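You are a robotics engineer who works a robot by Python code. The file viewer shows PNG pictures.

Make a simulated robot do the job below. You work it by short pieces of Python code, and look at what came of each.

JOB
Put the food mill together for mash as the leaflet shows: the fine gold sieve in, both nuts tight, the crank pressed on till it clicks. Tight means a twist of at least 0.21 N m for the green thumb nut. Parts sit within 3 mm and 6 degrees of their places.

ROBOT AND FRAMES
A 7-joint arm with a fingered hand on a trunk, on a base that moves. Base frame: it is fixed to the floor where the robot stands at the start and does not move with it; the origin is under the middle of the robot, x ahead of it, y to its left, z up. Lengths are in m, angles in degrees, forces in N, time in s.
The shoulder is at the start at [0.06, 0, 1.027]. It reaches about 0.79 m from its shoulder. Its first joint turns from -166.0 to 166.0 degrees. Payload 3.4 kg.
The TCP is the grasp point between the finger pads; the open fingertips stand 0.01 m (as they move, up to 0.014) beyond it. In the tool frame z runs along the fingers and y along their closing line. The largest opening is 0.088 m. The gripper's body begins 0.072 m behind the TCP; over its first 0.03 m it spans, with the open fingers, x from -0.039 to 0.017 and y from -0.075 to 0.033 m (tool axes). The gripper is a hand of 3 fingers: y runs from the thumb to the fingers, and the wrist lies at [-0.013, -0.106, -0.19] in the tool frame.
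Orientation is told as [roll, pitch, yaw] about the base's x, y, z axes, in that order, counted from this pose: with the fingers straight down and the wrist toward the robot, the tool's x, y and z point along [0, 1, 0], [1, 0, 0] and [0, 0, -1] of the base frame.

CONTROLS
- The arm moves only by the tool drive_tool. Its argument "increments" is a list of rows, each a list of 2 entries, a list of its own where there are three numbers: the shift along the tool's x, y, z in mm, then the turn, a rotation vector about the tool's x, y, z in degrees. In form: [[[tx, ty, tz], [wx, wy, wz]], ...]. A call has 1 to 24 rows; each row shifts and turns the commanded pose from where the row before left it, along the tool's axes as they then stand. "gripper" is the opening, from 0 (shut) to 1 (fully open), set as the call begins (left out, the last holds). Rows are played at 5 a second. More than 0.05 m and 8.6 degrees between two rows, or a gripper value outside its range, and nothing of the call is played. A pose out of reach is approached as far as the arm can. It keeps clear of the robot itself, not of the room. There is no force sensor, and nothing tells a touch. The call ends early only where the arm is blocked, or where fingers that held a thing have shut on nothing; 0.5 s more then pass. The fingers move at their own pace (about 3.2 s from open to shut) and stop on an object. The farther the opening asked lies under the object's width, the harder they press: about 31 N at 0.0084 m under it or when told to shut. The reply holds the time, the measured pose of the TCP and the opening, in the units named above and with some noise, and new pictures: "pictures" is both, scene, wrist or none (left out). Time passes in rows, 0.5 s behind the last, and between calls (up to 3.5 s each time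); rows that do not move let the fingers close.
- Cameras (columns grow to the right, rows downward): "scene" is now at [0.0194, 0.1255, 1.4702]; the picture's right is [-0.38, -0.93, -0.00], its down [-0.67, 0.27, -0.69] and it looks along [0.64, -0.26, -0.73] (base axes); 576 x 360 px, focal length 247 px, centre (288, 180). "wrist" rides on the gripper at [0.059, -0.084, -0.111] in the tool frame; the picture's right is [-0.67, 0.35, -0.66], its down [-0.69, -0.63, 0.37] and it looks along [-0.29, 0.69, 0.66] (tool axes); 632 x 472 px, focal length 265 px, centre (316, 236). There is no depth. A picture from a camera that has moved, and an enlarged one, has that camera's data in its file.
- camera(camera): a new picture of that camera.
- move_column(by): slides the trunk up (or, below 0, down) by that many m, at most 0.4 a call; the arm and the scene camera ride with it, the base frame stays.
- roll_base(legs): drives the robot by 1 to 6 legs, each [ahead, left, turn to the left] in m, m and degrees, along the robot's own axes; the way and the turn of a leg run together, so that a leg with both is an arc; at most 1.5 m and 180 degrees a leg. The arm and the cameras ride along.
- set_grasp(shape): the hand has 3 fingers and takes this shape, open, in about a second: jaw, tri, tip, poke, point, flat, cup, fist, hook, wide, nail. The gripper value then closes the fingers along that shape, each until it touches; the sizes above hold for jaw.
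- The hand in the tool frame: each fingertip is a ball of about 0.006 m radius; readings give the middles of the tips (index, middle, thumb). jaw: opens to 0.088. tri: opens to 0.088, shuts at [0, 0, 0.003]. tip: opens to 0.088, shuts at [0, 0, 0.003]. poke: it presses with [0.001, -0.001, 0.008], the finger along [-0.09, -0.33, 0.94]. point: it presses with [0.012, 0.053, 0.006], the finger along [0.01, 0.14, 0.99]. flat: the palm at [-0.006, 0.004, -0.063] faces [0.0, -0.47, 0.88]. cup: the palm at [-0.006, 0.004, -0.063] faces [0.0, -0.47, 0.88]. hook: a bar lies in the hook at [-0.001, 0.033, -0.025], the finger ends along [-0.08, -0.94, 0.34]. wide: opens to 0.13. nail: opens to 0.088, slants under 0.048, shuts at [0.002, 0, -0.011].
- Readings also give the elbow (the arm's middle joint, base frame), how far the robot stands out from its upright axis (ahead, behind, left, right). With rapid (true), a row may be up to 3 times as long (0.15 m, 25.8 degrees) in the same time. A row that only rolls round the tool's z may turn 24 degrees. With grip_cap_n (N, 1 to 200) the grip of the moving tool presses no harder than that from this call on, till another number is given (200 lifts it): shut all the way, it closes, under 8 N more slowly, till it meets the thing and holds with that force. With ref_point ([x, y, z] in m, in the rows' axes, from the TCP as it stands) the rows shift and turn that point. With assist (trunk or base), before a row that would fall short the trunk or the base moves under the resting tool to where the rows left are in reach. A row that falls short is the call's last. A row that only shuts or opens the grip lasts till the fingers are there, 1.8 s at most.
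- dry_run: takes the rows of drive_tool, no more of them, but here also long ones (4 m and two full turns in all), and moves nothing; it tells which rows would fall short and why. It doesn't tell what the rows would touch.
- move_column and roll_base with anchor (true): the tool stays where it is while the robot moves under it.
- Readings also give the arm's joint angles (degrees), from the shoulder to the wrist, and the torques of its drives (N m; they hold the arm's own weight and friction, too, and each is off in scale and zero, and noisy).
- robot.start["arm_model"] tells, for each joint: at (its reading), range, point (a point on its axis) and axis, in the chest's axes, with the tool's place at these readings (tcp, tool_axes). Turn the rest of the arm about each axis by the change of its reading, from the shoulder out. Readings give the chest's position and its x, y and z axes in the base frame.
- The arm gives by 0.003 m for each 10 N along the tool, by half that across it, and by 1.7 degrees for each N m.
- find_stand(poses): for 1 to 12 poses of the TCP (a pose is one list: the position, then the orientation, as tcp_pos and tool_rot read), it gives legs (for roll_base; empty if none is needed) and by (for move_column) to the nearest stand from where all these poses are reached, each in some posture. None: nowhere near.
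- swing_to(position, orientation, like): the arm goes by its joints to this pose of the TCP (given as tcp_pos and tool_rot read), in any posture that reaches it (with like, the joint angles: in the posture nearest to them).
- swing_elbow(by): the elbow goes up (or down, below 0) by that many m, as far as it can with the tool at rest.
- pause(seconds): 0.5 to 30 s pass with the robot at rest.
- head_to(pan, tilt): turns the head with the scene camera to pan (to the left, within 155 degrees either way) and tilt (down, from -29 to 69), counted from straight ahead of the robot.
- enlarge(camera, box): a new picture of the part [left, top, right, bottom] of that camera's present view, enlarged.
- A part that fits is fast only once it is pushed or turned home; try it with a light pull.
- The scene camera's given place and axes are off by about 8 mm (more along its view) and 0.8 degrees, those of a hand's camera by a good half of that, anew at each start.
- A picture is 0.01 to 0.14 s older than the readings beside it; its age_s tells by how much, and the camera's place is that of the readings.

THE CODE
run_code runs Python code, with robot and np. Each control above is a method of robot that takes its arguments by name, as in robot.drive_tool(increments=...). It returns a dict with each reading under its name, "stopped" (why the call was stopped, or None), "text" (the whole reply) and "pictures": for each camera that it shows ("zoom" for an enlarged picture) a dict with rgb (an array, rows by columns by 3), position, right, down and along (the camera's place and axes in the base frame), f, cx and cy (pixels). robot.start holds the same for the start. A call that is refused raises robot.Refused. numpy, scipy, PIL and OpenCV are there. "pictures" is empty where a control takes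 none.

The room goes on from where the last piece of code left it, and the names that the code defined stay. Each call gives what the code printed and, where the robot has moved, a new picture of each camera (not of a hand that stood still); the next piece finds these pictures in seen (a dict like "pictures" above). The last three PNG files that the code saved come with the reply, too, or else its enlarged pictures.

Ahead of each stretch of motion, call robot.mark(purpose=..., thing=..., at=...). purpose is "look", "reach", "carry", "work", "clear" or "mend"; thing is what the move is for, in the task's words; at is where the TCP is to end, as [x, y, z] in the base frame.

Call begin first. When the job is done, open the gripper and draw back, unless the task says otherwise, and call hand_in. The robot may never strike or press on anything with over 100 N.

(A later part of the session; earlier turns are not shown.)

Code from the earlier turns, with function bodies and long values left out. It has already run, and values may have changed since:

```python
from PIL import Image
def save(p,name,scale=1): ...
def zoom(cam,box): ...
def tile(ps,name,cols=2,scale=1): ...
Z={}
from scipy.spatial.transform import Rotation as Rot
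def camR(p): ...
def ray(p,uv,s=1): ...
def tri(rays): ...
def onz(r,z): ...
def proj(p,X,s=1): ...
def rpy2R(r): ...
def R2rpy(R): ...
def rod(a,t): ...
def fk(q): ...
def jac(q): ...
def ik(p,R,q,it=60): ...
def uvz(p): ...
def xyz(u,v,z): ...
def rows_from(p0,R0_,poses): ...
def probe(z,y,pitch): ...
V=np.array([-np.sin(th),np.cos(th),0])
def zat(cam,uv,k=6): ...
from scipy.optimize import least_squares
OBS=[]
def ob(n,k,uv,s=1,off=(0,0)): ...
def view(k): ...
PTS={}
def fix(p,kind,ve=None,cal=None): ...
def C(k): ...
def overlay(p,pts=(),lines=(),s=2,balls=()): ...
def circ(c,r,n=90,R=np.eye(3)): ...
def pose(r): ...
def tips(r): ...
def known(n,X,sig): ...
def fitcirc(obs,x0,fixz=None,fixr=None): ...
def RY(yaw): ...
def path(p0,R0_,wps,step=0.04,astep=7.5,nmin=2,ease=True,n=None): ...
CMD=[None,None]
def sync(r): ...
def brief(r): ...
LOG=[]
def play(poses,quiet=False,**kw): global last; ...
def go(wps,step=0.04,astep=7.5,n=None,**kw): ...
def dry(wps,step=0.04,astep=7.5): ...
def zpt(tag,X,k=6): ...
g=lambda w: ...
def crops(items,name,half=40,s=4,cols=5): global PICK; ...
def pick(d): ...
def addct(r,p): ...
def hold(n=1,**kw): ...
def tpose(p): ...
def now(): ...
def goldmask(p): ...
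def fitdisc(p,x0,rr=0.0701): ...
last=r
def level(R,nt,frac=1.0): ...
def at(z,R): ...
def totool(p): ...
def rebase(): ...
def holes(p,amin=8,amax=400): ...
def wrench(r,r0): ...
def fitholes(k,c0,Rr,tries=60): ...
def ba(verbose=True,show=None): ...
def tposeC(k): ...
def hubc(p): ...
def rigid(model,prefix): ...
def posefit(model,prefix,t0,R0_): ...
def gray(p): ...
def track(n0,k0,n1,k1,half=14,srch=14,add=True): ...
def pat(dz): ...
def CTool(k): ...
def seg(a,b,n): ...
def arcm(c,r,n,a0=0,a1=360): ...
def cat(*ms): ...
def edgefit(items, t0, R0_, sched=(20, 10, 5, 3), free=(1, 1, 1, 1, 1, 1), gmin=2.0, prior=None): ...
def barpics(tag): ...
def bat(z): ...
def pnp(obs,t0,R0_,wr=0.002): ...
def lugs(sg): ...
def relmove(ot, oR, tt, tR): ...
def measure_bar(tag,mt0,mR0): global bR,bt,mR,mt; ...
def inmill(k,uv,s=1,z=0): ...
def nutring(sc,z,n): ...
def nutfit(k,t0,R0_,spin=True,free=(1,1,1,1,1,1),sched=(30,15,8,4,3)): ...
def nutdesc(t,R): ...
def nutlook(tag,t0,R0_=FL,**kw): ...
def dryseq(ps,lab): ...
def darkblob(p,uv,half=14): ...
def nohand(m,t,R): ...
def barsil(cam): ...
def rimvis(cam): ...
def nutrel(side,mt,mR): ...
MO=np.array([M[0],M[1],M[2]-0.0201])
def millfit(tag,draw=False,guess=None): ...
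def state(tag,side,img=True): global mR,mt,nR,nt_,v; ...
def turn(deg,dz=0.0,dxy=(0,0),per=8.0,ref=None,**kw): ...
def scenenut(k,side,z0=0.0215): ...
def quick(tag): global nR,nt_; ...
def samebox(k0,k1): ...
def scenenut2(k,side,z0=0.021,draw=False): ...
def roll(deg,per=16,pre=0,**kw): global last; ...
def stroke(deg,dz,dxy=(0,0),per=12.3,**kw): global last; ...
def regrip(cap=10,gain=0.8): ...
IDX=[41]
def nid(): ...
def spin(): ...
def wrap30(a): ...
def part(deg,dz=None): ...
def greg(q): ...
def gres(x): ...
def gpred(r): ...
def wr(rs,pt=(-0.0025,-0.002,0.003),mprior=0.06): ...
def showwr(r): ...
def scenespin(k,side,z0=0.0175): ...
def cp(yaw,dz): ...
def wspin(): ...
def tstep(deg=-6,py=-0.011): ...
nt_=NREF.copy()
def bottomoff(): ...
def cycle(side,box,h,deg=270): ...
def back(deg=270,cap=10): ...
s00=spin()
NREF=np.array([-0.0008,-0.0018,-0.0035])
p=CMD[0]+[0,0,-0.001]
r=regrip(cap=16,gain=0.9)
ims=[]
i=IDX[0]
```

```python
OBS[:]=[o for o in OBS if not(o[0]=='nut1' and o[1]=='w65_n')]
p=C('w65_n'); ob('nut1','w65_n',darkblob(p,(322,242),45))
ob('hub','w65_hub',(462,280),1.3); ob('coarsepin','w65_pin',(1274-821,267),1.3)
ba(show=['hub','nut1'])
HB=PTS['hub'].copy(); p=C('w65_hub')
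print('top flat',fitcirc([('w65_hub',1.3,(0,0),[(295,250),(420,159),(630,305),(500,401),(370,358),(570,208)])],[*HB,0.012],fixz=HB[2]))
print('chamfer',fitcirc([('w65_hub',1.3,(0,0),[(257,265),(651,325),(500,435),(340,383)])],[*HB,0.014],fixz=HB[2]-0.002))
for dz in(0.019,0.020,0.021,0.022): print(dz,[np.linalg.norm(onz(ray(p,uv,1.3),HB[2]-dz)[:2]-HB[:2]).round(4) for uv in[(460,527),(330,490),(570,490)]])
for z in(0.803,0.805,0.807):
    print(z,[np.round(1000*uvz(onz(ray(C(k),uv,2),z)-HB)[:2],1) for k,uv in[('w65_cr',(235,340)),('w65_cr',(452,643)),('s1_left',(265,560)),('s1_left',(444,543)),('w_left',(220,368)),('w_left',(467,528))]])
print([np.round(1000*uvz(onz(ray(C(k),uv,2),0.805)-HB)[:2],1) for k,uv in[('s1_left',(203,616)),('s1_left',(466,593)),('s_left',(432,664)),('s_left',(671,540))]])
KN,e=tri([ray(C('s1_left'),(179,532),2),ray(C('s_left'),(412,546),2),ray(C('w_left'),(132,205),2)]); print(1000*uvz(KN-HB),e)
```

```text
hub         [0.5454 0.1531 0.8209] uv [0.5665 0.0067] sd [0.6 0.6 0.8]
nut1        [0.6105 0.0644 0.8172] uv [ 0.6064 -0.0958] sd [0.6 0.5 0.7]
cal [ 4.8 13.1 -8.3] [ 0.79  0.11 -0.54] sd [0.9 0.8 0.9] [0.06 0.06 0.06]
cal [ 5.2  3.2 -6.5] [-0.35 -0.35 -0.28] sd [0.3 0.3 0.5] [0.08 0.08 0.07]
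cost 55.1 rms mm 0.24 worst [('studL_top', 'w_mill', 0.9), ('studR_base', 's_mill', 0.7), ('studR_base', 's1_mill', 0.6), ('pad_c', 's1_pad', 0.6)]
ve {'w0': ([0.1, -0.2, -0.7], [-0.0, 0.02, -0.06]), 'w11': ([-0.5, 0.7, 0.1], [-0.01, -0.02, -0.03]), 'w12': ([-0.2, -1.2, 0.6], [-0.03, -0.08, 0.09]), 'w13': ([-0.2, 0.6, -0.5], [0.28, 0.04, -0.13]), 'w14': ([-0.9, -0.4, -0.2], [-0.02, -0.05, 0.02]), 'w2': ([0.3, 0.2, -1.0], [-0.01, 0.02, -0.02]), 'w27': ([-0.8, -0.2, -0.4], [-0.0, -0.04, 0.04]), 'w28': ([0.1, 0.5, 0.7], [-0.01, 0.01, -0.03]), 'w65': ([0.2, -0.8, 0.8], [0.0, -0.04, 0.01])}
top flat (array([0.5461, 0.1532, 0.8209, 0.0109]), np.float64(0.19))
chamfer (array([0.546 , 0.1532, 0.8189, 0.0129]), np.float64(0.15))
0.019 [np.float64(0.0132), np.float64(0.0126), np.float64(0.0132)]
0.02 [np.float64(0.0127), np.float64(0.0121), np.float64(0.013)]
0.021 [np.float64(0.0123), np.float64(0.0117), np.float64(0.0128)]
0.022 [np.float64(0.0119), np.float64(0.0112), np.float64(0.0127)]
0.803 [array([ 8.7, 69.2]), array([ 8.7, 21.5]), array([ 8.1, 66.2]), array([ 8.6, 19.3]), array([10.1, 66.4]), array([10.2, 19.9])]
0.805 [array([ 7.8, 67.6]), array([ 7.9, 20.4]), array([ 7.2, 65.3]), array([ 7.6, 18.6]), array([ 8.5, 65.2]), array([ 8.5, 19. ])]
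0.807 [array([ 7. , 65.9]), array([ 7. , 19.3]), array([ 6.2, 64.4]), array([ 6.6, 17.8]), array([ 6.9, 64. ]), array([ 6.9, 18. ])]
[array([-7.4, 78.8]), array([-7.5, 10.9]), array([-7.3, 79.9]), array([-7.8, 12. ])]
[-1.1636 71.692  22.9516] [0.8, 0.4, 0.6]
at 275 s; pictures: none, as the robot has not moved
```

```python
import inspect
n=nid(); print(n)
Z[f's{n}_full']=robot.camera(camera='scene')['pictures']['scene']
save(Z[f's{n}_full'],'a.png',2)
zpt(f's{n}_cr',HB+0.035*V,4); save(Z[f's{n}_cr'],'b.png',2)
print([k for k in Z if 'leaf' in k or 'lf' in k])
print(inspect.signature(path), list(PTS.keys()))
print(last['text'])
```

```text
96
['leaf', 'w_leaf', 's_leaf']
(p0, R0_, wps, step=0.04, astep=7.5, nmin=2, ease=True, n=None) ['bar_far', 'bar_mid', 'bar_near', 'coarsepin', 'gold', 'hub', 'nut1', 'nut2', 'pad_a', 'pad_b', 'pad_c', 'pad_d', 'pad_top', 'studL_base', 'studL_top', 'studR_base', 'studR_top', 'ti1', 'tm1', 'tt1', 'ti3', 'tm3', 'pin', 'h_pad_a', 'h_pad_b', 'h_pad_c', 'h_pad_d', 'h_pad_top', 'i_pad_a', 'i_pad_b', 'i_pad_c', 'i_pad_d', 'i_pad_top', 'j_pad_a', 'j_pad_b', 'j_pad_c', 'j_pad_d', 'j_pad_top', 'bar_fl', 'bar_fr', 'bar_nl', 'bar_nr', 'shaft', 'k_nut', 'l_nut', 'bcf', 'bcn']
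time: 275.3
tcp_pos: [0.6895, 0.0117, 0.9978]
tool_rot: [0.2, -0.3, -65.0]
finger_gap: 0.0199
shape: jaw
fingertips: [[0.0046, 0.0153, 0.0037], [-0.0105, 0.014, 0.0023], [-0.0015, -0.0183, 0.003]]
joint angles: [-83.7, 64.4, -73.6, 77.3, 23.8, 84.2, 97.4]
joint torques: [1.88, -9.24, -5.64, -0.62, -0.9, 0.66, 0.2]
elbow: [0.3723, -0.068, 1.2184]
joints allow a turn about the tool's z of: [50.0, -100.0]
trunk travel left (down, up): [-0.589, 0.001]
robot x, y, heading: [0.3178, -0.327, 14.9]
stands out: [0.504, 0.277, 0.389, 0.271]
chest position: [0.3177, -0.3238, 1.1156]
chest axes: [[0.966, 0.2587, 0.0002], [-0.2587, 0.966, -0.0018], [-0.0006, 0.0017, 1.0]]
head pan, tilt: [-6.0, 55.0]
at 275 s; pictures: a.png, b.png
```

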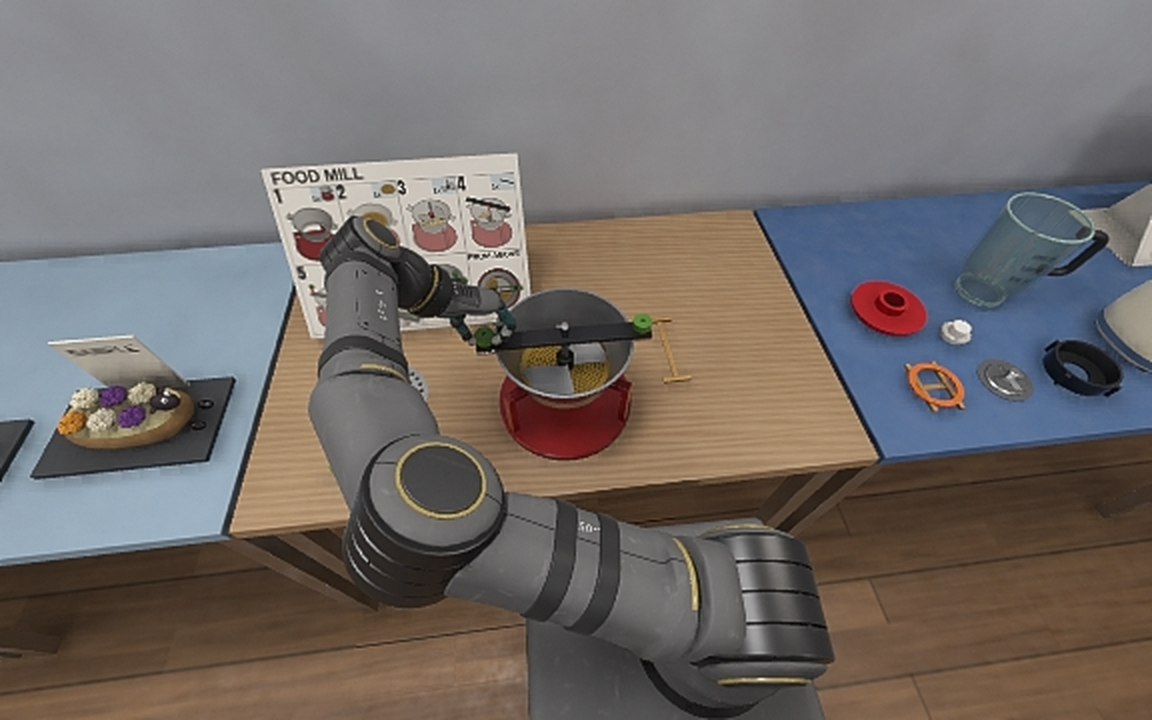

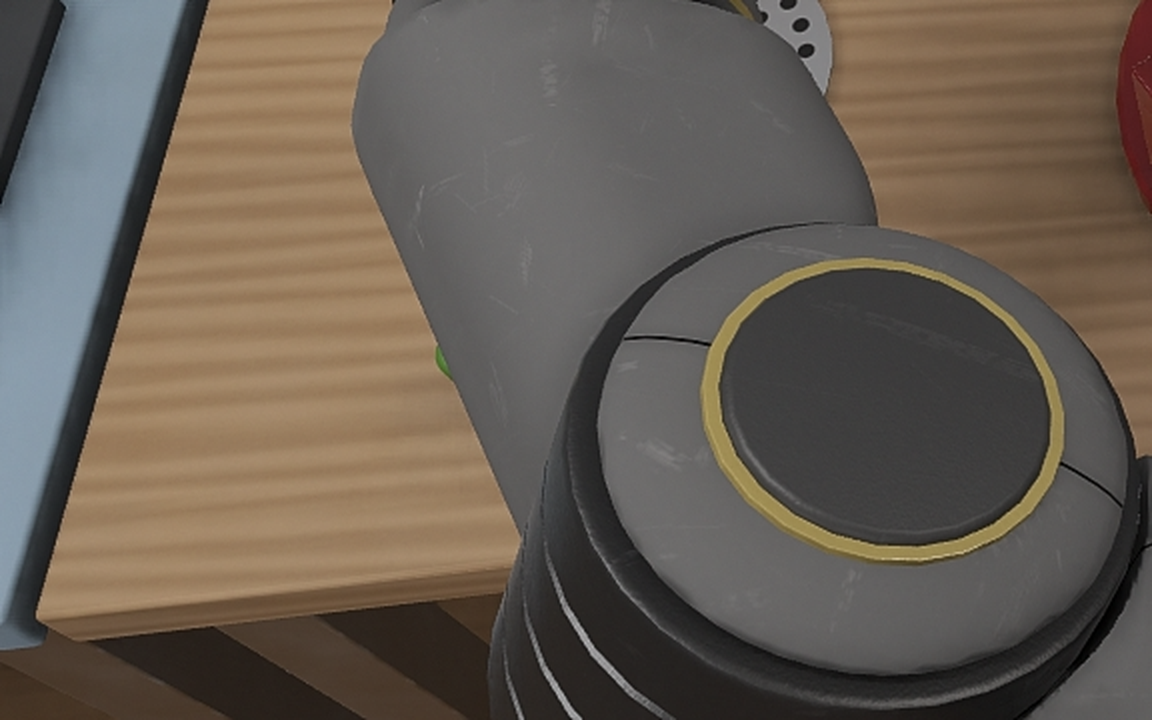

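```python
tile([Z['leaf'],Z['w_leaf'],Z['s_leaf']],'a.png',2,1.5)
# pictures which show the crank large
c=[]
for k,p in Z.items():
    try:
        pp=C(k); u=proj(pp,HB+0.035*V); H,W=np.asarray(p['rgb']).shape[:2]; d=(HB-pp['position'])@pp['along']
        if d>0 and 0<u[0]<W and 0<u[1]<H: c.append((round(pp['f']/d),k))
    except Exception as e: pass
c.sort(reverse=True); print(c[:20])
tile([Z[k] for _,k in c[:6]],'b.png',3)
zpt('s96_sh',PTS['shaft'],8); 
try: zpt('w96_sh',PTS['shaft'],6)
except Exception as e: print(e)
tile([Z['s96_sh'],Z['w96_sh'],Z['w96_full']],'c.png',2,1.3)
```

```text
[(3997, 'w65_cr'), (3172, 'w77_n'), (3170, 'w75_n'), (3168, 'w79_n'), (3161, 'w83_n'), (3156, 'w81_n'), (3123, 'w72_n'), (3121, 'w71_n'), (3111, 'w70_n'), (3098, 'w69_n'), (3035, 'w68_n'), (2223, 'w_left'), (2089, 's2_left'), (1922, 's17_left'), (1922, 's12_left'), (1921, 's7_left'), (1921, 's27_left'), (1920, 's23_left'), (1906, 's1_left'), (1838, 's_left')]
at 275 s; pictures: a.png, b.png, c.png
```

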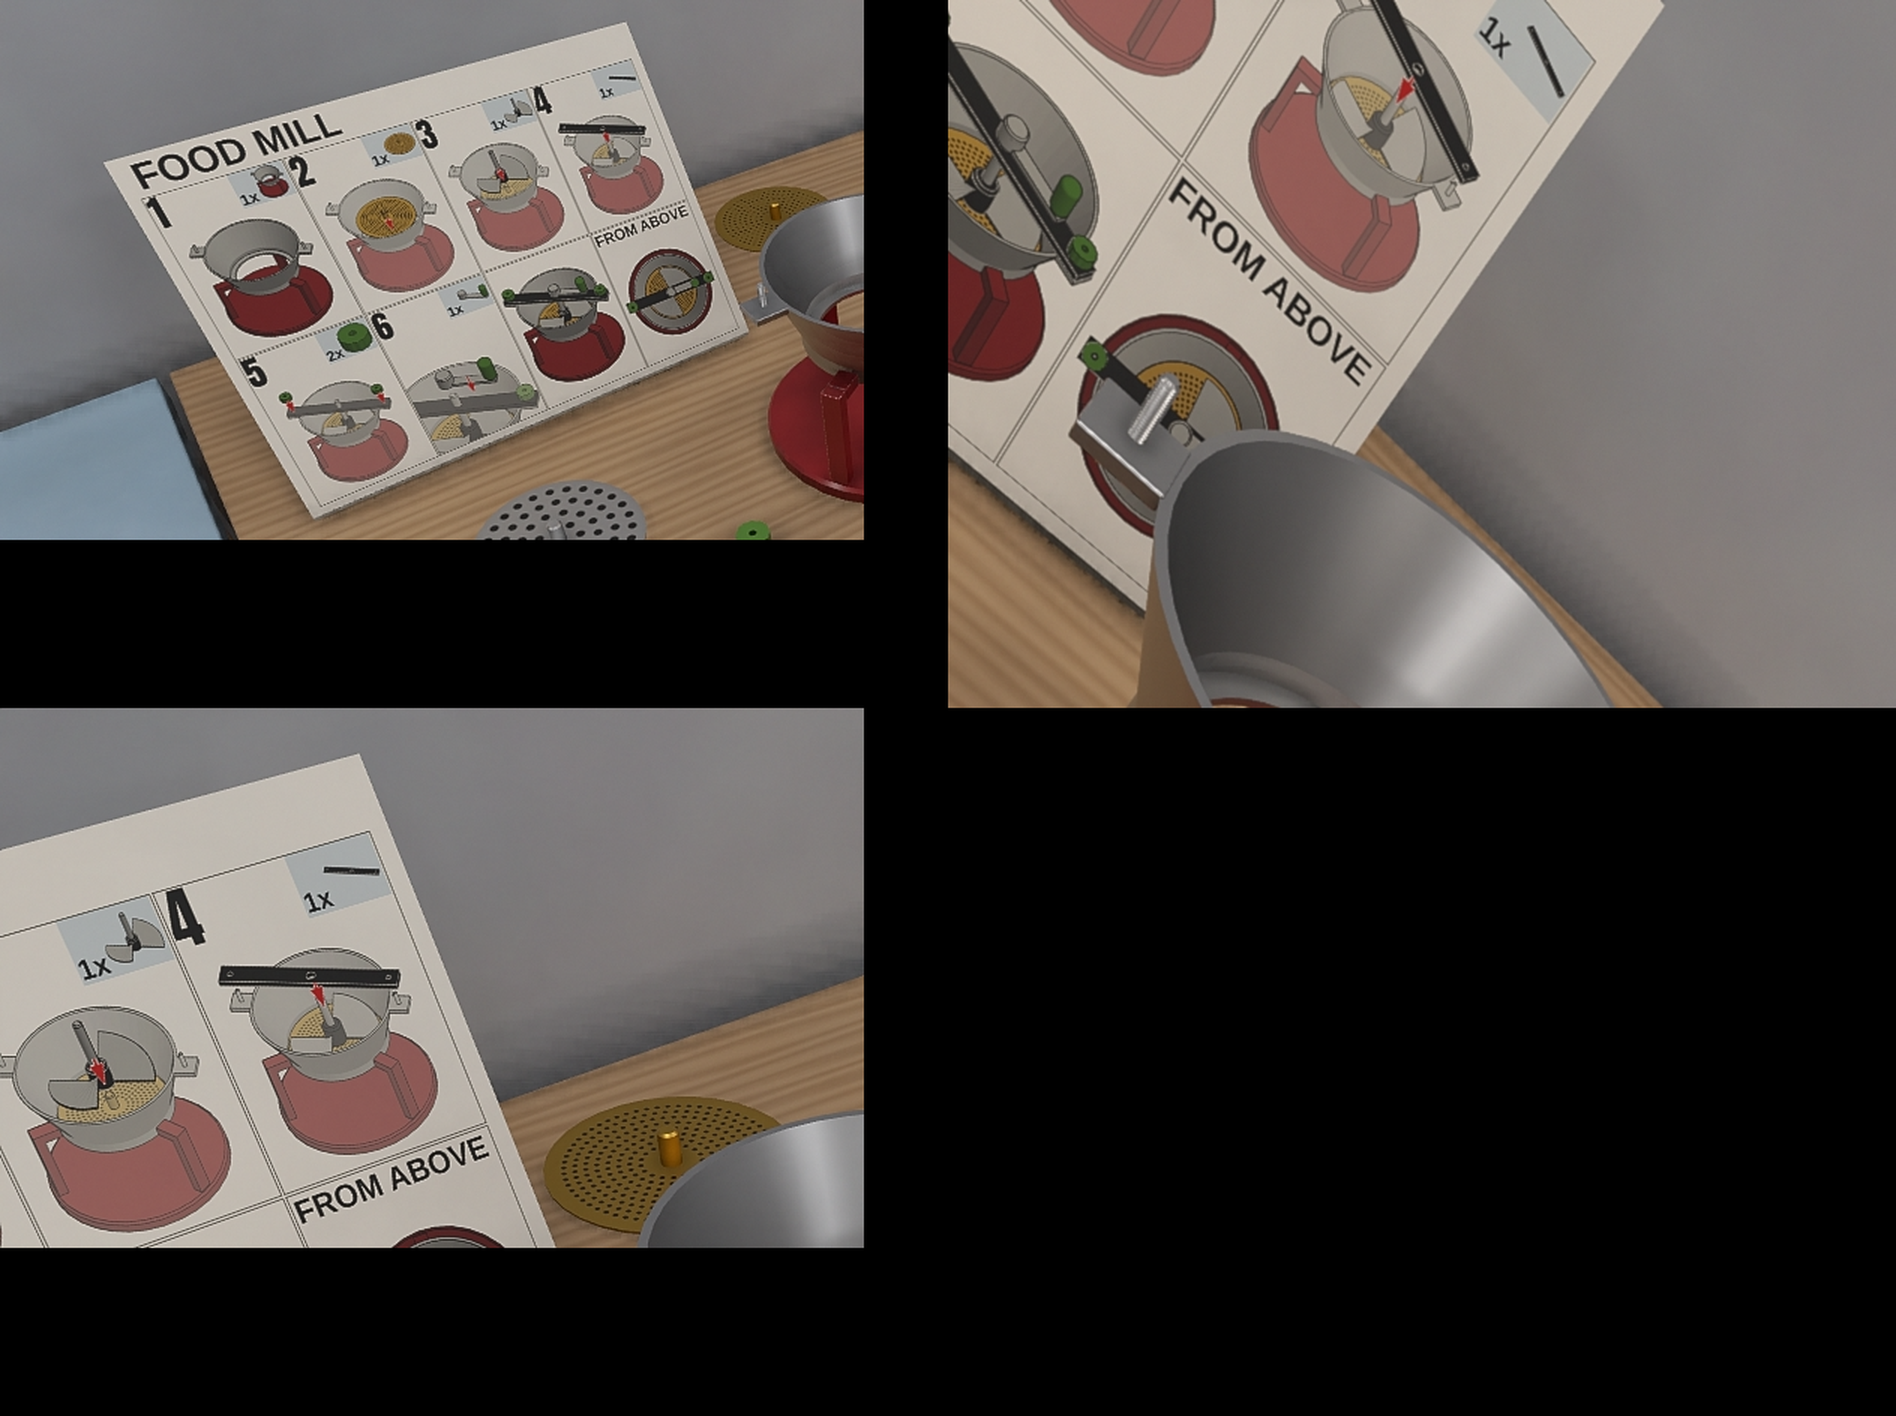

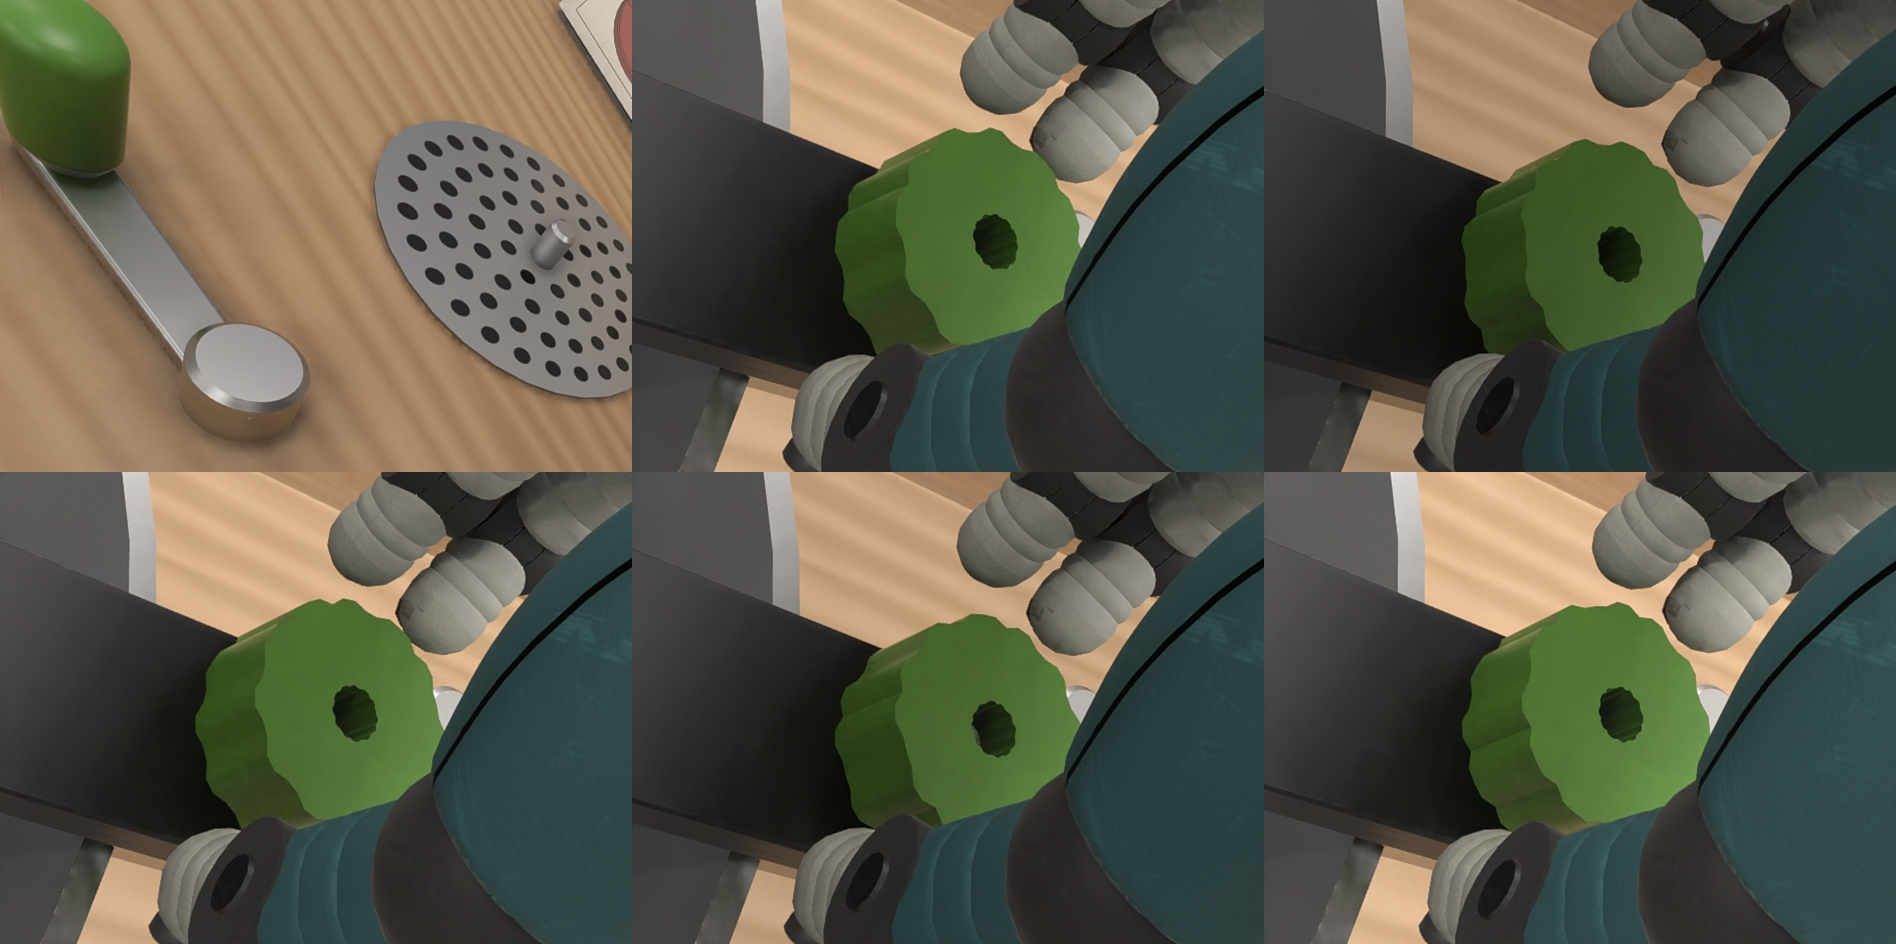

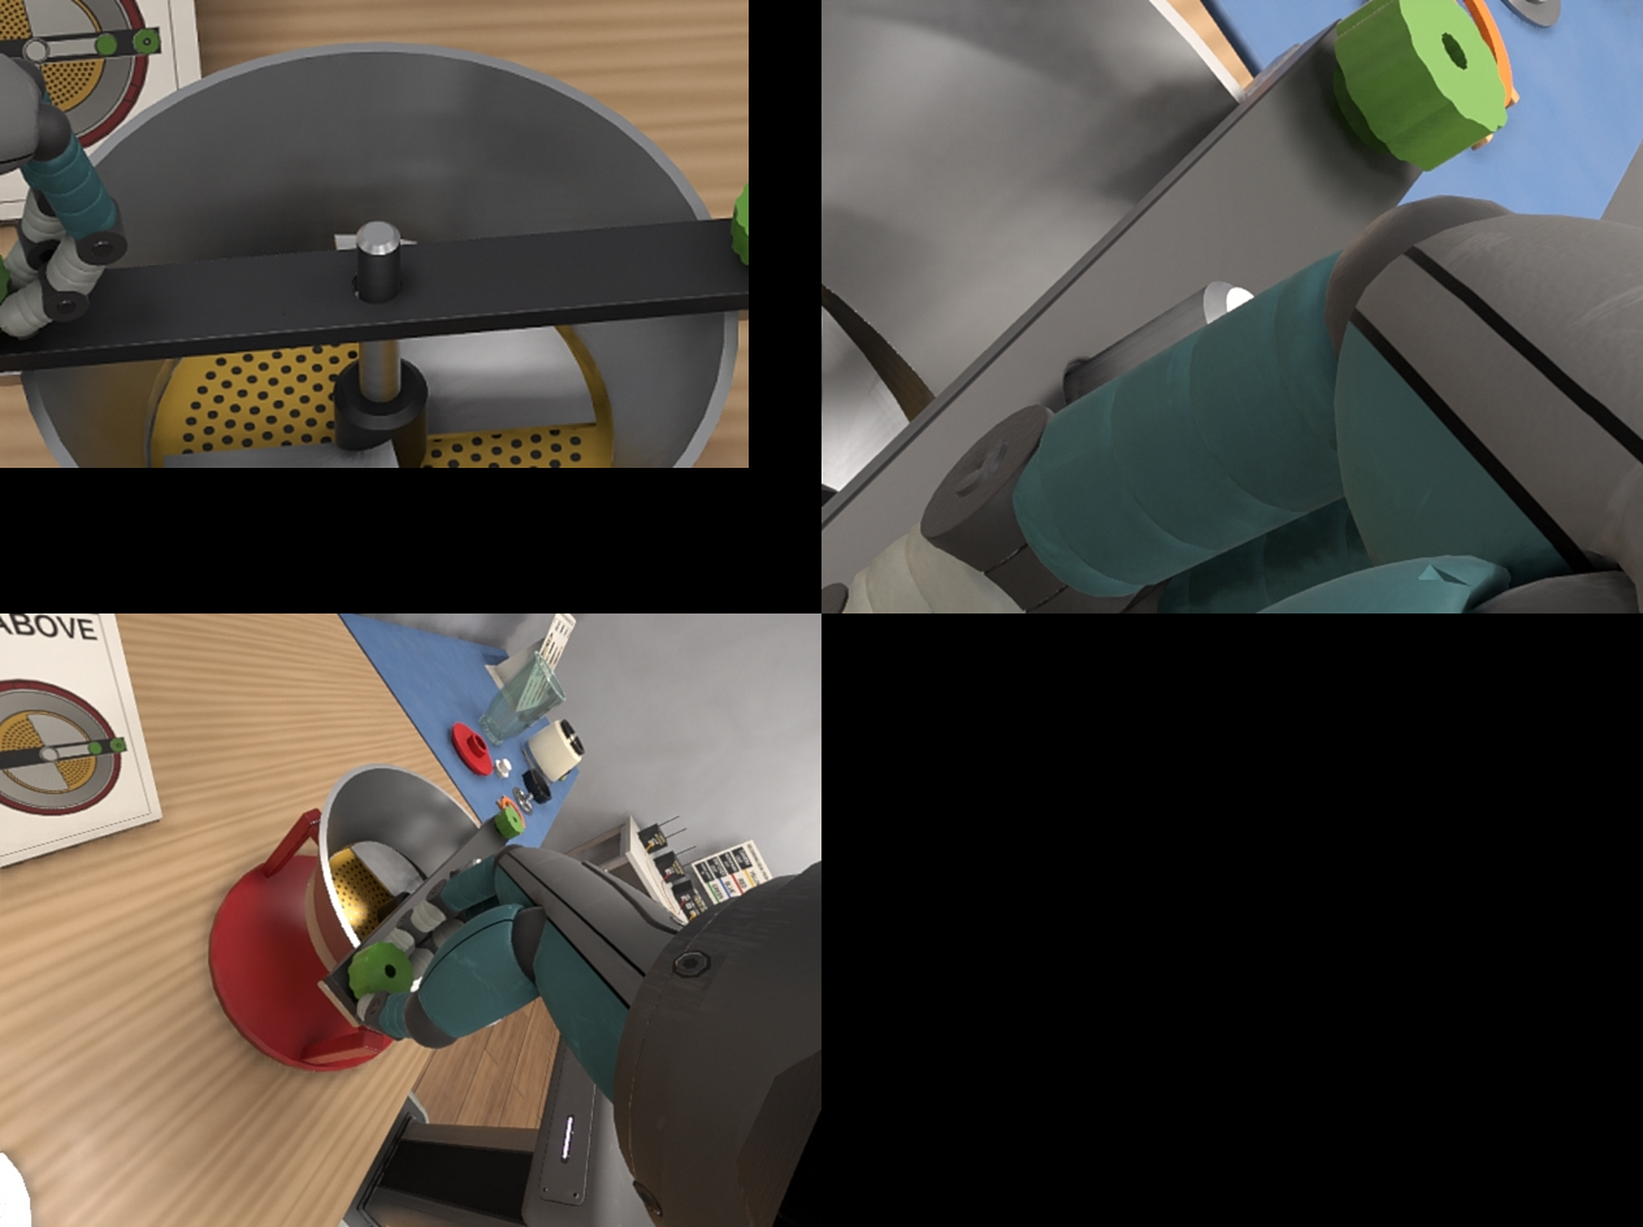

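```python
p0=CMD[0].copy()
def tcp_for(obj,R,ot): return np.array(obj)-R@np.array(ot)
OT=np.array([-0.0013,-0.0018,-0.004])   # hub top centre in the tool
PG=tcp_for(HB,RY(105),OT); print(PG,uvz(PG))
wps=[(p0+[0,0,0.03],RY(-65)),(p0+[-0.008,0.004,0.048],RY(-55)),(xyz(0.60,-0.06,1.035),RY(10)),(xyz(0.568,0.005,0.96),RY(70)),(PG+[0,0,0.05],RY(105))]
ps=path(CMD[0],CMD[1],wps,0.04,8.3); print(len(ps))
ps=path(CMD[0],CMD[1],wps,0.03,10,n=22)
for p,R in ps: print(np.round(uvz(p),3),np.round(R2rpy(R)[2]), 'cam',np.round(uvz(p+R@[0.059,-0.084,-0.111]),3),'wr',np.round(uvz(p+R@[-0.013,-0.106,-0.19]),3))
r=robot.dry_run(increments=rows_from(CMD[0],CMD[1],ps+[(PG,RY(105))])); print(r['text'])
print([ (np.round(l[0],3),np.round(R2rpy(l[1])),l[2]['joint angles']) for l in LOG if l[0][2]<0.83])
```

```text
[0.5437 0.1545 0.8169] [0.5652 0.0085 0.8169]
24
[ 0.668 -0.167  1.008] -65.0 cam [ 0.712 -0.074  1.119] wr [ 0.637 -0.065  1.198]
[ 0.668 -0.167  1.028] -65.0 cam [ 0.711 -0.074  1.139] wr [ 0.637 -0.065  1.218]
[ 0.662 -0.162  1.045] -56.0 cam [ 0.69  -0.063  1.156] wr [ 0.615 -0.066  1.235]
[ 0.655 -0.153  1.045] -47.0 cam [ 0.667 -0.051  1.156] wr [ 0.593 -0.066  1.235]
[ 0.646 -0.141  1.045] -38.0 cam [ 0.642 -0.038  1.156] wr [ 0.572 -0.064  1.235]
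[ 0.637 -0.126  1.044] -29.0 cam [ 0.617 -0.025  1.155] wr [ 0.551 -0.062  1.234]
[ 0.627 -0.11   1.042] -20.0 cam [ 0.592 -0.013  1.153] wr [ 0.533 -0.06   1.232]
[ 0.618 -0.093  1.04 ] -11.0 cam [ 0.568 -0.004  1.151] wr [ 0.517 -0.059  1.23 ]
[ 0.609 -0.078  1.038] -2.0 cam [0.546 0.003 1.149] wr [ 0.504 -0.059  1.228]
[ 0.602 -0.064  1.036] 7.0 cam [0.527 0.006 1.147] wr [ 0.495 -0.062  1.226]
[ 0.596 -0.052  1.032] 16.0 cam [0.511 0.005 1.143] wr [ 0.49  -0.067  1.222]
[ 0.59  -0.039  1.026] 25.0 cam [0.497 0.004 1.137] wr [ 0.487 -0.071  1.216]
[ 0.584 -0.027  1.016] 34.0 cam [0.485 0.001 1.127] wr [ 0.488 -0.074  1.206]
[ 0.578 -0.015  1.004] 43.0 cam [ 0.476 -0.003  1.115] wr [ 0.491 -0.077  1.194]
[ 0.574 -0.006  0.991] 52.0 cam [ 0.471 -0.009  1.102] wr [ 0.497 -0.08   1.181]
[0.57  0.001 0.976] 61.0 cam [ 0.469 -0.018  1.087] wr [ 0.506 -0.084  1.166]
[0.568 0.005 0.96 ] 70.0 cam [ 0.471 -0.03   1.071] wr [ 0.518 -0.089  1.15 ]
[0.567 0.006 0.942] 79.0 cam [ 0.477 -0.043  1.053] wr [ 0.532 -0.095  1.132]
[0.566 0.008 0.919] 88.0 cam [ 0.485 -0.055  1.03 ] wr [ 0.547 -0.098  1.109]
[0.565 0.008 0.892] 97.0 cam [ 0.495 -0.066  1.003] wr [ 0.563 -0.099  1.082]
[0.565 0.008 0.875] 102.0 cam [ 0.503 -0.073  0.986] wr [ 0.573 -0.098  1.065]
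[0.565 0.008 0.867] 105.0 cam [ 0.506 -0.076  0.978] wr [ 0.578 -0.098  1.057]
every row is in reach
fingertips at the last pose, as now bent (base frame): [[0.537, 0.169, 0.814], [0.552, 0.171, 0.815], [0.551, 0.139, 0.815]]
[(array([ 1.093, -0.08 ,  0.816]), array([ 0.,  0., 16.]), [-12.7, 78.5, -28.7, 48.0, 51.6, 24.3, -27.4]), (array([ 1.093, -0.08 ,  0.816]), array([ 0.,  0., 16.]), [-12.7, 78.5, -28.7, 48.0, 51.6, 24.2, -27.3]), (array([ 0.862, -0.267,  0.815]), array([  0.,   0., 107.]), [8.4, 77.1, -26.8, 50.6, 61.1, 82.0, -135.5]), (array([ 0.861, -0.267,  0.816]), array([  0.,   0., 107.]), [8.2, 76.3, -26.8, 51.9, 60.9, 81.8, -135.9]), (array([ 0.746, -0.516,  0.814]), array([ 0.,  0., 45.]), [-76.5, -75.9, -121.4, 96.0, -33.6, 38.5, -75.1]), (array([ 0.747, -0.516,  0.814]), array([ 0.,  0., 45.]), [-76.6, -76.0, -121.4, 95.9, -33.6, 38.5, -75.1]), (array([0.611, 0.066, 0.815]), array([ 0.,  0., 30.]), [-80.8, 49.8, -33.7, 116.0, 13.3, -7.4, 34.9]), (array([0.61 , 0.065, 0.813]), array([ 0.,  0., 30.]), [-80.9, 49.9, -33.6, 116.4, 13.4, -7.7, 35.0])]
at 275 s; pictures: scene, wrist
```

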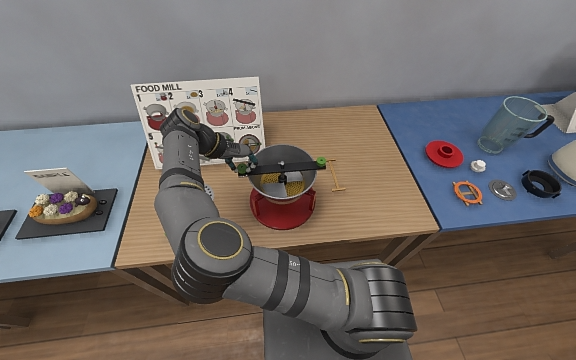

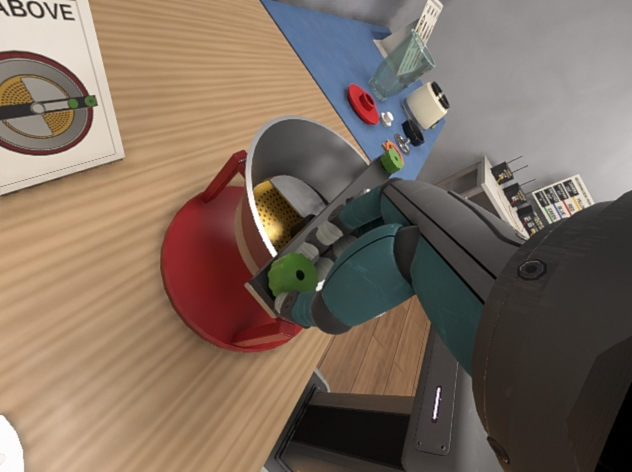

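```python
AM=robot.start['arm_model']
def chain(q):
    P=np.array(AM['point']);A=np.array(AM['axis']);t=np.array(AM['tcp']);Rt=np.array(AM['tool_axes']).T
    Rr=np.eye(3);o=np.zeros(3);pts=[];axs=[]
    for i in range(7):
        p=o+Rr@P[i];a=Rr@A[i];pts.append(p);axs.append(a)
        Ri=Rot.from_rotvec(a/np.linalg.norm(a)*np.radians(q[i]-AM['at'][i])).as_matrix()
        o=p+Ri@(o-p);Rr=Ri@Rr
    Cc=np.array(last['chest axes']).T;c0=np.array(last['chest position'])
    return c0+np.array(pts)@Cc.T,np.array(axs)@Cc.T,c0+Cc@(o+Rr@t),Cc@Rr@Rt
def ikq(p,R,q0):
    lo,hi=np.array(AM['range']).T
    def res(q):
        _,_,t,Rt=chain(q); return np.r_[(t-p)*1000,np.degrees(Rot.from_matrix(Rt@R.T).as_rotvec())*3,(q-q0)*0.01]
    s=least_squares(res,np.clip(q0,lo+.1,hi-.1),bounds=(lo,hi)); return s.x,np.abs(s.fun[:6]).max()
q=np.array(last['joint angles'])
obst=np.r_[circ(MO,0.105,60),[[0.6895,0.0117,1.0]],[xyz(0.67,-0.145,0.985)],[PTS['shaft']]]
def segd(a,b):
    t=np.clip(((obst-a)@(b-a))/((b-a)@(b-a)),0,1); return np.linalg.norm(a+t[:,None]*(b-a)-obst,axis=1).min()
for p,R in ps+[(PG,RY(105))]:
    q,e=ikq(p,R,q); pts,axs,t,_=chain(q)
    print(np.round(q),round(e,2),'elb',np.round(uvz(pts[3]),2),'w',np.round(uvz(pts[5]),3),'d fore',round(segd(pts[3],pts[5]),3),'d hand',round(segd(pts[5],pts[6]+0.08*axs[6]),3))
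```

```text
[-84.  63. -74.  77.  23.  85.  97.] 0.0 elb [ 0.34 -0.16  1.22] w [ 0.638 -0.065  1.198] d fore 0.225 d hand 0.081
[-84.  62. -76.  76.  22.  87.  96.] 0.0 elb [ 0.34 -0.17  1.23] w [ 0.637 -0.065  1.218] d fore 0.243 d hand 0.101
[-89.  58. -77.  80.  19.  82.  89.] 0.0 elb [ 0.32 -0.17  1.25] w [ 0.615 -0.066  1.235] d fore 0.262 d hand 0.119
[-94.  56. -78.  85.  17.  76.  84.] 0.0 elb [ 0.3  -0.17  1.26] w [ 0.593 -0.066  1.235] d fore 0.267 d hand 0.122
[-99.  53. -78.  90.  16.  70.  79.] 0.0 elb [ 0.28 -0.18  1.27] w [ 0.572 -0.064  1.234] d fore 0.274 d hand 0.126
[-104.   51.  -78.   93.   14.   64.   75.] 0.0 elb [ 0.27 -0.19  1.27] w [ 0.552 -0.062  1.233] d fore 0.282 d hand 0.132
[-108.   48.  -78.   96.   13.   59.   70.] 0.0 elb [ 0.26 -0.19  1.28] w [ 0.533 -0.06   1.232] d fore 0.29 d hand 0.14
[-111.   46.  -77.   99.   12.   54.   65.] 0.0 elb [ 0.25 -0.2   1.29] w [ 0.517 -0.059  1.23 ] d fore 0.296 d hand 0.148
[-113.   43.  -76.  101.   11.   48.   60.] 0.0 elb [ 0.24 -0.21  1.3 ] w [ 0.504 -0.059  1.228] d fore 0.301 d hand 0.157
[-115.   40.  -74.  103.    9.   43.   54.] 0.0 elb [ 0.24 -0.22  1.31] w [ 0.495 -0.062  1.226] d fore 0.304 d hand 0.164
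[-115.   36.  -72.  105.    8.   37.   48.] 0.0 elb [ 0.25 -0.23  1.32] w [ 0.49  -0.067  1.222] d fore 0.302 d hand 0.168
[-113.   33.  -68.  107.    7.   31.   41.] 0.0 elb [ 0.25 -0.24  1.33] w [ 0.487 -0.07   1.216] d fore 0.297 d hand 0.171
[-110.   29.  -62.  109.    7.   26.   33.] 0.0 elb [ 0.27 -0.25  1.33] w [ 0.488 -0.074  1.206] d fore 0.288 d hand 0.173
[-103.   27.  -53.  109.    9.   21.   24.] 0.0 elb [ 0.28 -0.26  1.34] w [ 0.491 -0.076  1.194] d fore 0.276 d hand 0.174
[-92.  24. -41. 110.  12.  16.  11.] 0.0 elb [ 0.3  -0.26  1.34] w [ 0.496 -0.08   1.18 ] d fore 0.261 d hand 0.174
[-77.  23. -25. 110.  16.  12.  -4.] 0.0 elb [ 0.33 -0.27  1.34] w [ 0.505 -0.084  1.166] d fore 0.244 d hand 0.173
[-58.  24.  -6. 110.  20.  10. -21.] 0.0 elb [ 0.36 -0.28  1.34] w [ 0.517 -0.089  1.15 ] d fore 0.224 d hand 0.17
[-39.  28.  13. 109.  21.   9. -35.] 0.0 elb [ 0.4  -0.29  1.33] w [ 0.532 -0.094  1.131] d fore 0.202 d hand 0.165
[-27.  34.  26. 107.  19.   9. -47.] 0.0 elb [ 0.43 -0.3   1.31] w [ 0.547 -0.097  1.108] d fore 0.177 d hand 0.155
[-20.  42.  33. 104.  15.  10. -56.] 0.0 elb [ 0.46 -0.31  1.29] w [ 0.563 -0.098  1.082] d fore 0.151 d hand 0.14
[-17.  48.  35. 101.  12.  12. -62.] 0.0 elb [ 0.48 -0.31  1.27] w [ 0.573 -0.098  1.065] d fore 0.134 d hand 0.129
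[-16.  50.  36. 100.  11.  13. -64.] 0.0 elb [ 0.49 -0.32  1.26] w [ 0.578 -0.097  1.057] d fore 0.126 d hand 0.123
[-17.  59.  35.  97.   9.   9. -67.] 0.0 elb [ 0.51 -0.31  1.23] w [ 0.578 -0.097  1.007] d fore 0.101 d hand 0.105
at 275 s; pictures: none, as the robot has not moved
```

```python
p0=CMD[0].copy()
robot.mark(purpose='clear',thing='left green thumb nut',at=[float(x) for x in p0+[0,0,0.004]])
r=play([(p0,CMD[1])]*3+[(p0+[0,0,0.004],CMD[1])],gripper=g(0.046),grip_cap_n=10)
print(r['finger_gap'])
if r['finger_gap']>0.036:
    wps=[(p0+[0,0,0.03],RY(-65)),(p0+[-0.008,0.004,0.048],RY(-55)),(xyz(0.60,-0.06,1.035),RY(10)),(xyz(0.568,0.005,0.955),RY(72)),(PG+[0,0,0.06],RY(102)),(PG+[0,0,0.032],RY(105))]
    robot.mark(purpose='reach',thing='crank',at=[float(x) for x in PG])
    r=play(path(CMD[0],CMD[1],wps,0.03,9,n=24),rapid=True)
    print(r['text']); now()
```

```text
t 277.6 stopped None tcp [0.6887, 0.0109, 1.0015] rot [0.2, -0.2, -65.5] gap 0.0451 err mm [-0.3 -0.4 -0. ] deg [-0.1  -0.27 -0.5 ]
   q [-83.3, 64.2, -73.7, 76.6, 23.6, 85.1, 97.6] tq [0.51, -10.72, -5.75, -2.38, -0.48, 0.07, 0.03] tips [[0.0047, 0.0285, 0.0033], [-0.0097, 0.029, 0.0034], [0.0, -0.0302, 0.0025]] chest [0.3176, -0.3244, 1.1156]
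0.0451
t 283.6 stopped None tcp [0.545, 0.1549, 0.8483] rot [-0.2, 0.1, 104.5] gap 0.0451 err mm [ 1.3  0.4 -0.6] deg [-0.05 -0.22 -0.5 ]
   q [-12.9, 55.5, 40.3, 98.5, -9.7, 11.3, -48.4] tq [0.09, -10.81, 2.99, -2.63, 0.09, -0.28, 0.08] tips [[0.0047, 0.0285, 0.0033], [-0.0097, 0.029, 0.0034], [-0.0003, -0.0294, 0.0023]] chest [0.3161, -0.324, 1.1163]
time: 283.6
tcp_pos: [0.545, 0.1549, 0.8483]
tool_rot: [-0.2, 0.1, 104.5]
finger_gap: 0.0451
shape: jaw
fingertips: [[0.0047, 0.0285, 0.0033], [-0.0097, 0.029, 0.0034], [-0.0003, -0.0294, 0.0023]]
joint angles: [-12.9, 55.5, 40.3, 98.5, -9.7, 11.3, -48.4]
joint torques: [0.09, -10.81, 2.99, -2.63, 0.09, -0.28, 0.08]
elbow: [0.5678, -0.1826, 1.2434]
joints allow a turn about the tool's z of: [70.0, -90.0]
trunk travel left (down, up): [-0.589, 0.001]
robot x, y, heading: [0.3178, -0.327, 14.9]
stands out: [0.407, 0.277, 0.461, 0.271]
chest position: [0.3161, -0.324, 1.1163]
chest axes: [[0.966, 0.2587, 0.0002], [-0.2587, 0.966, -0.0011], [-0.0004, 0.001, 1.0]]
head pan, tilt: [-6.0, 55.0]
cam-derived tcp [0.5458 0.1545 0.8476] uv [0.5672 0.008 ] rpy [ -0.26   0.24 104.46] err [ 2.1  0.1 -1.3] [-0.17 -0.31 -0.54]
at 284 s; pictures: scene, wrist
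```

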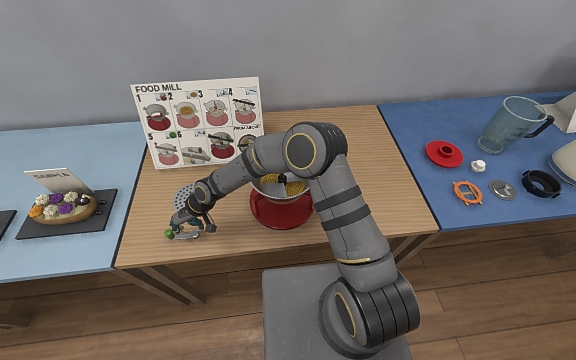

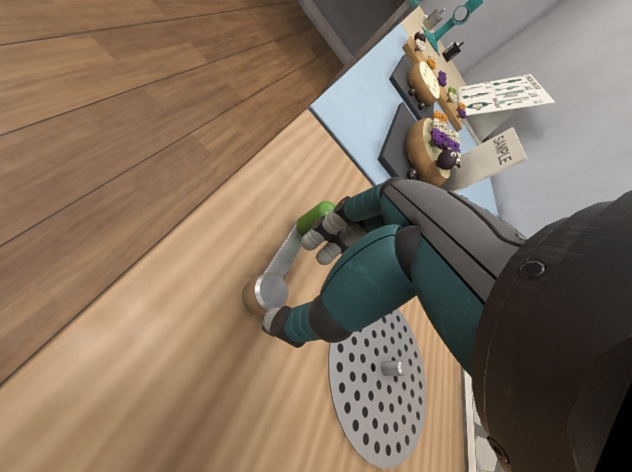

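```python
n=nid(); print(n)
zpt(f'w{n}_h',HB+[0,0,-0.004],6); zpt(f'w{n}_cr',HB+0.035*V,3); zpt(f's{n}_cr',HB+0.03*V+[0,0,0.015],8)
tp,R=pose(last)
t0=R.T@(HB-tp); print(t0)
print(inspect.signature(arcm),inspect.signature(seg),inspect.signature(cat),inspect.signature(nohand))
pw=CTool(f'w{n}_h')
im1=overlay(pw,lines=[circ(t0,0.011),circ(t0+[0,0,0.002],0.013),circ(t0+[0,0,0.020],0.013)],s=2)
im2=overlay(C(f's{n}_cr'),lines=[circ(HB,0.011),circ(HB-[0,0,0.020],0.013)],s=2,balls=[(x,0.006) for x in tips(last)])
Image.fromarray(im1).save('a.png');Image.fromarray(im2).save('b.png'); save(Z[f'w{n}_cr'],'c.png',2)
```

```text
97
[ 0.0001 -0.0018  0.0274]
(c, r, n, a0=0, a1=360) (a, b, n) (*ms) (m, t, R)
at 284 s; pictures: a.png, b.png, c.png
```

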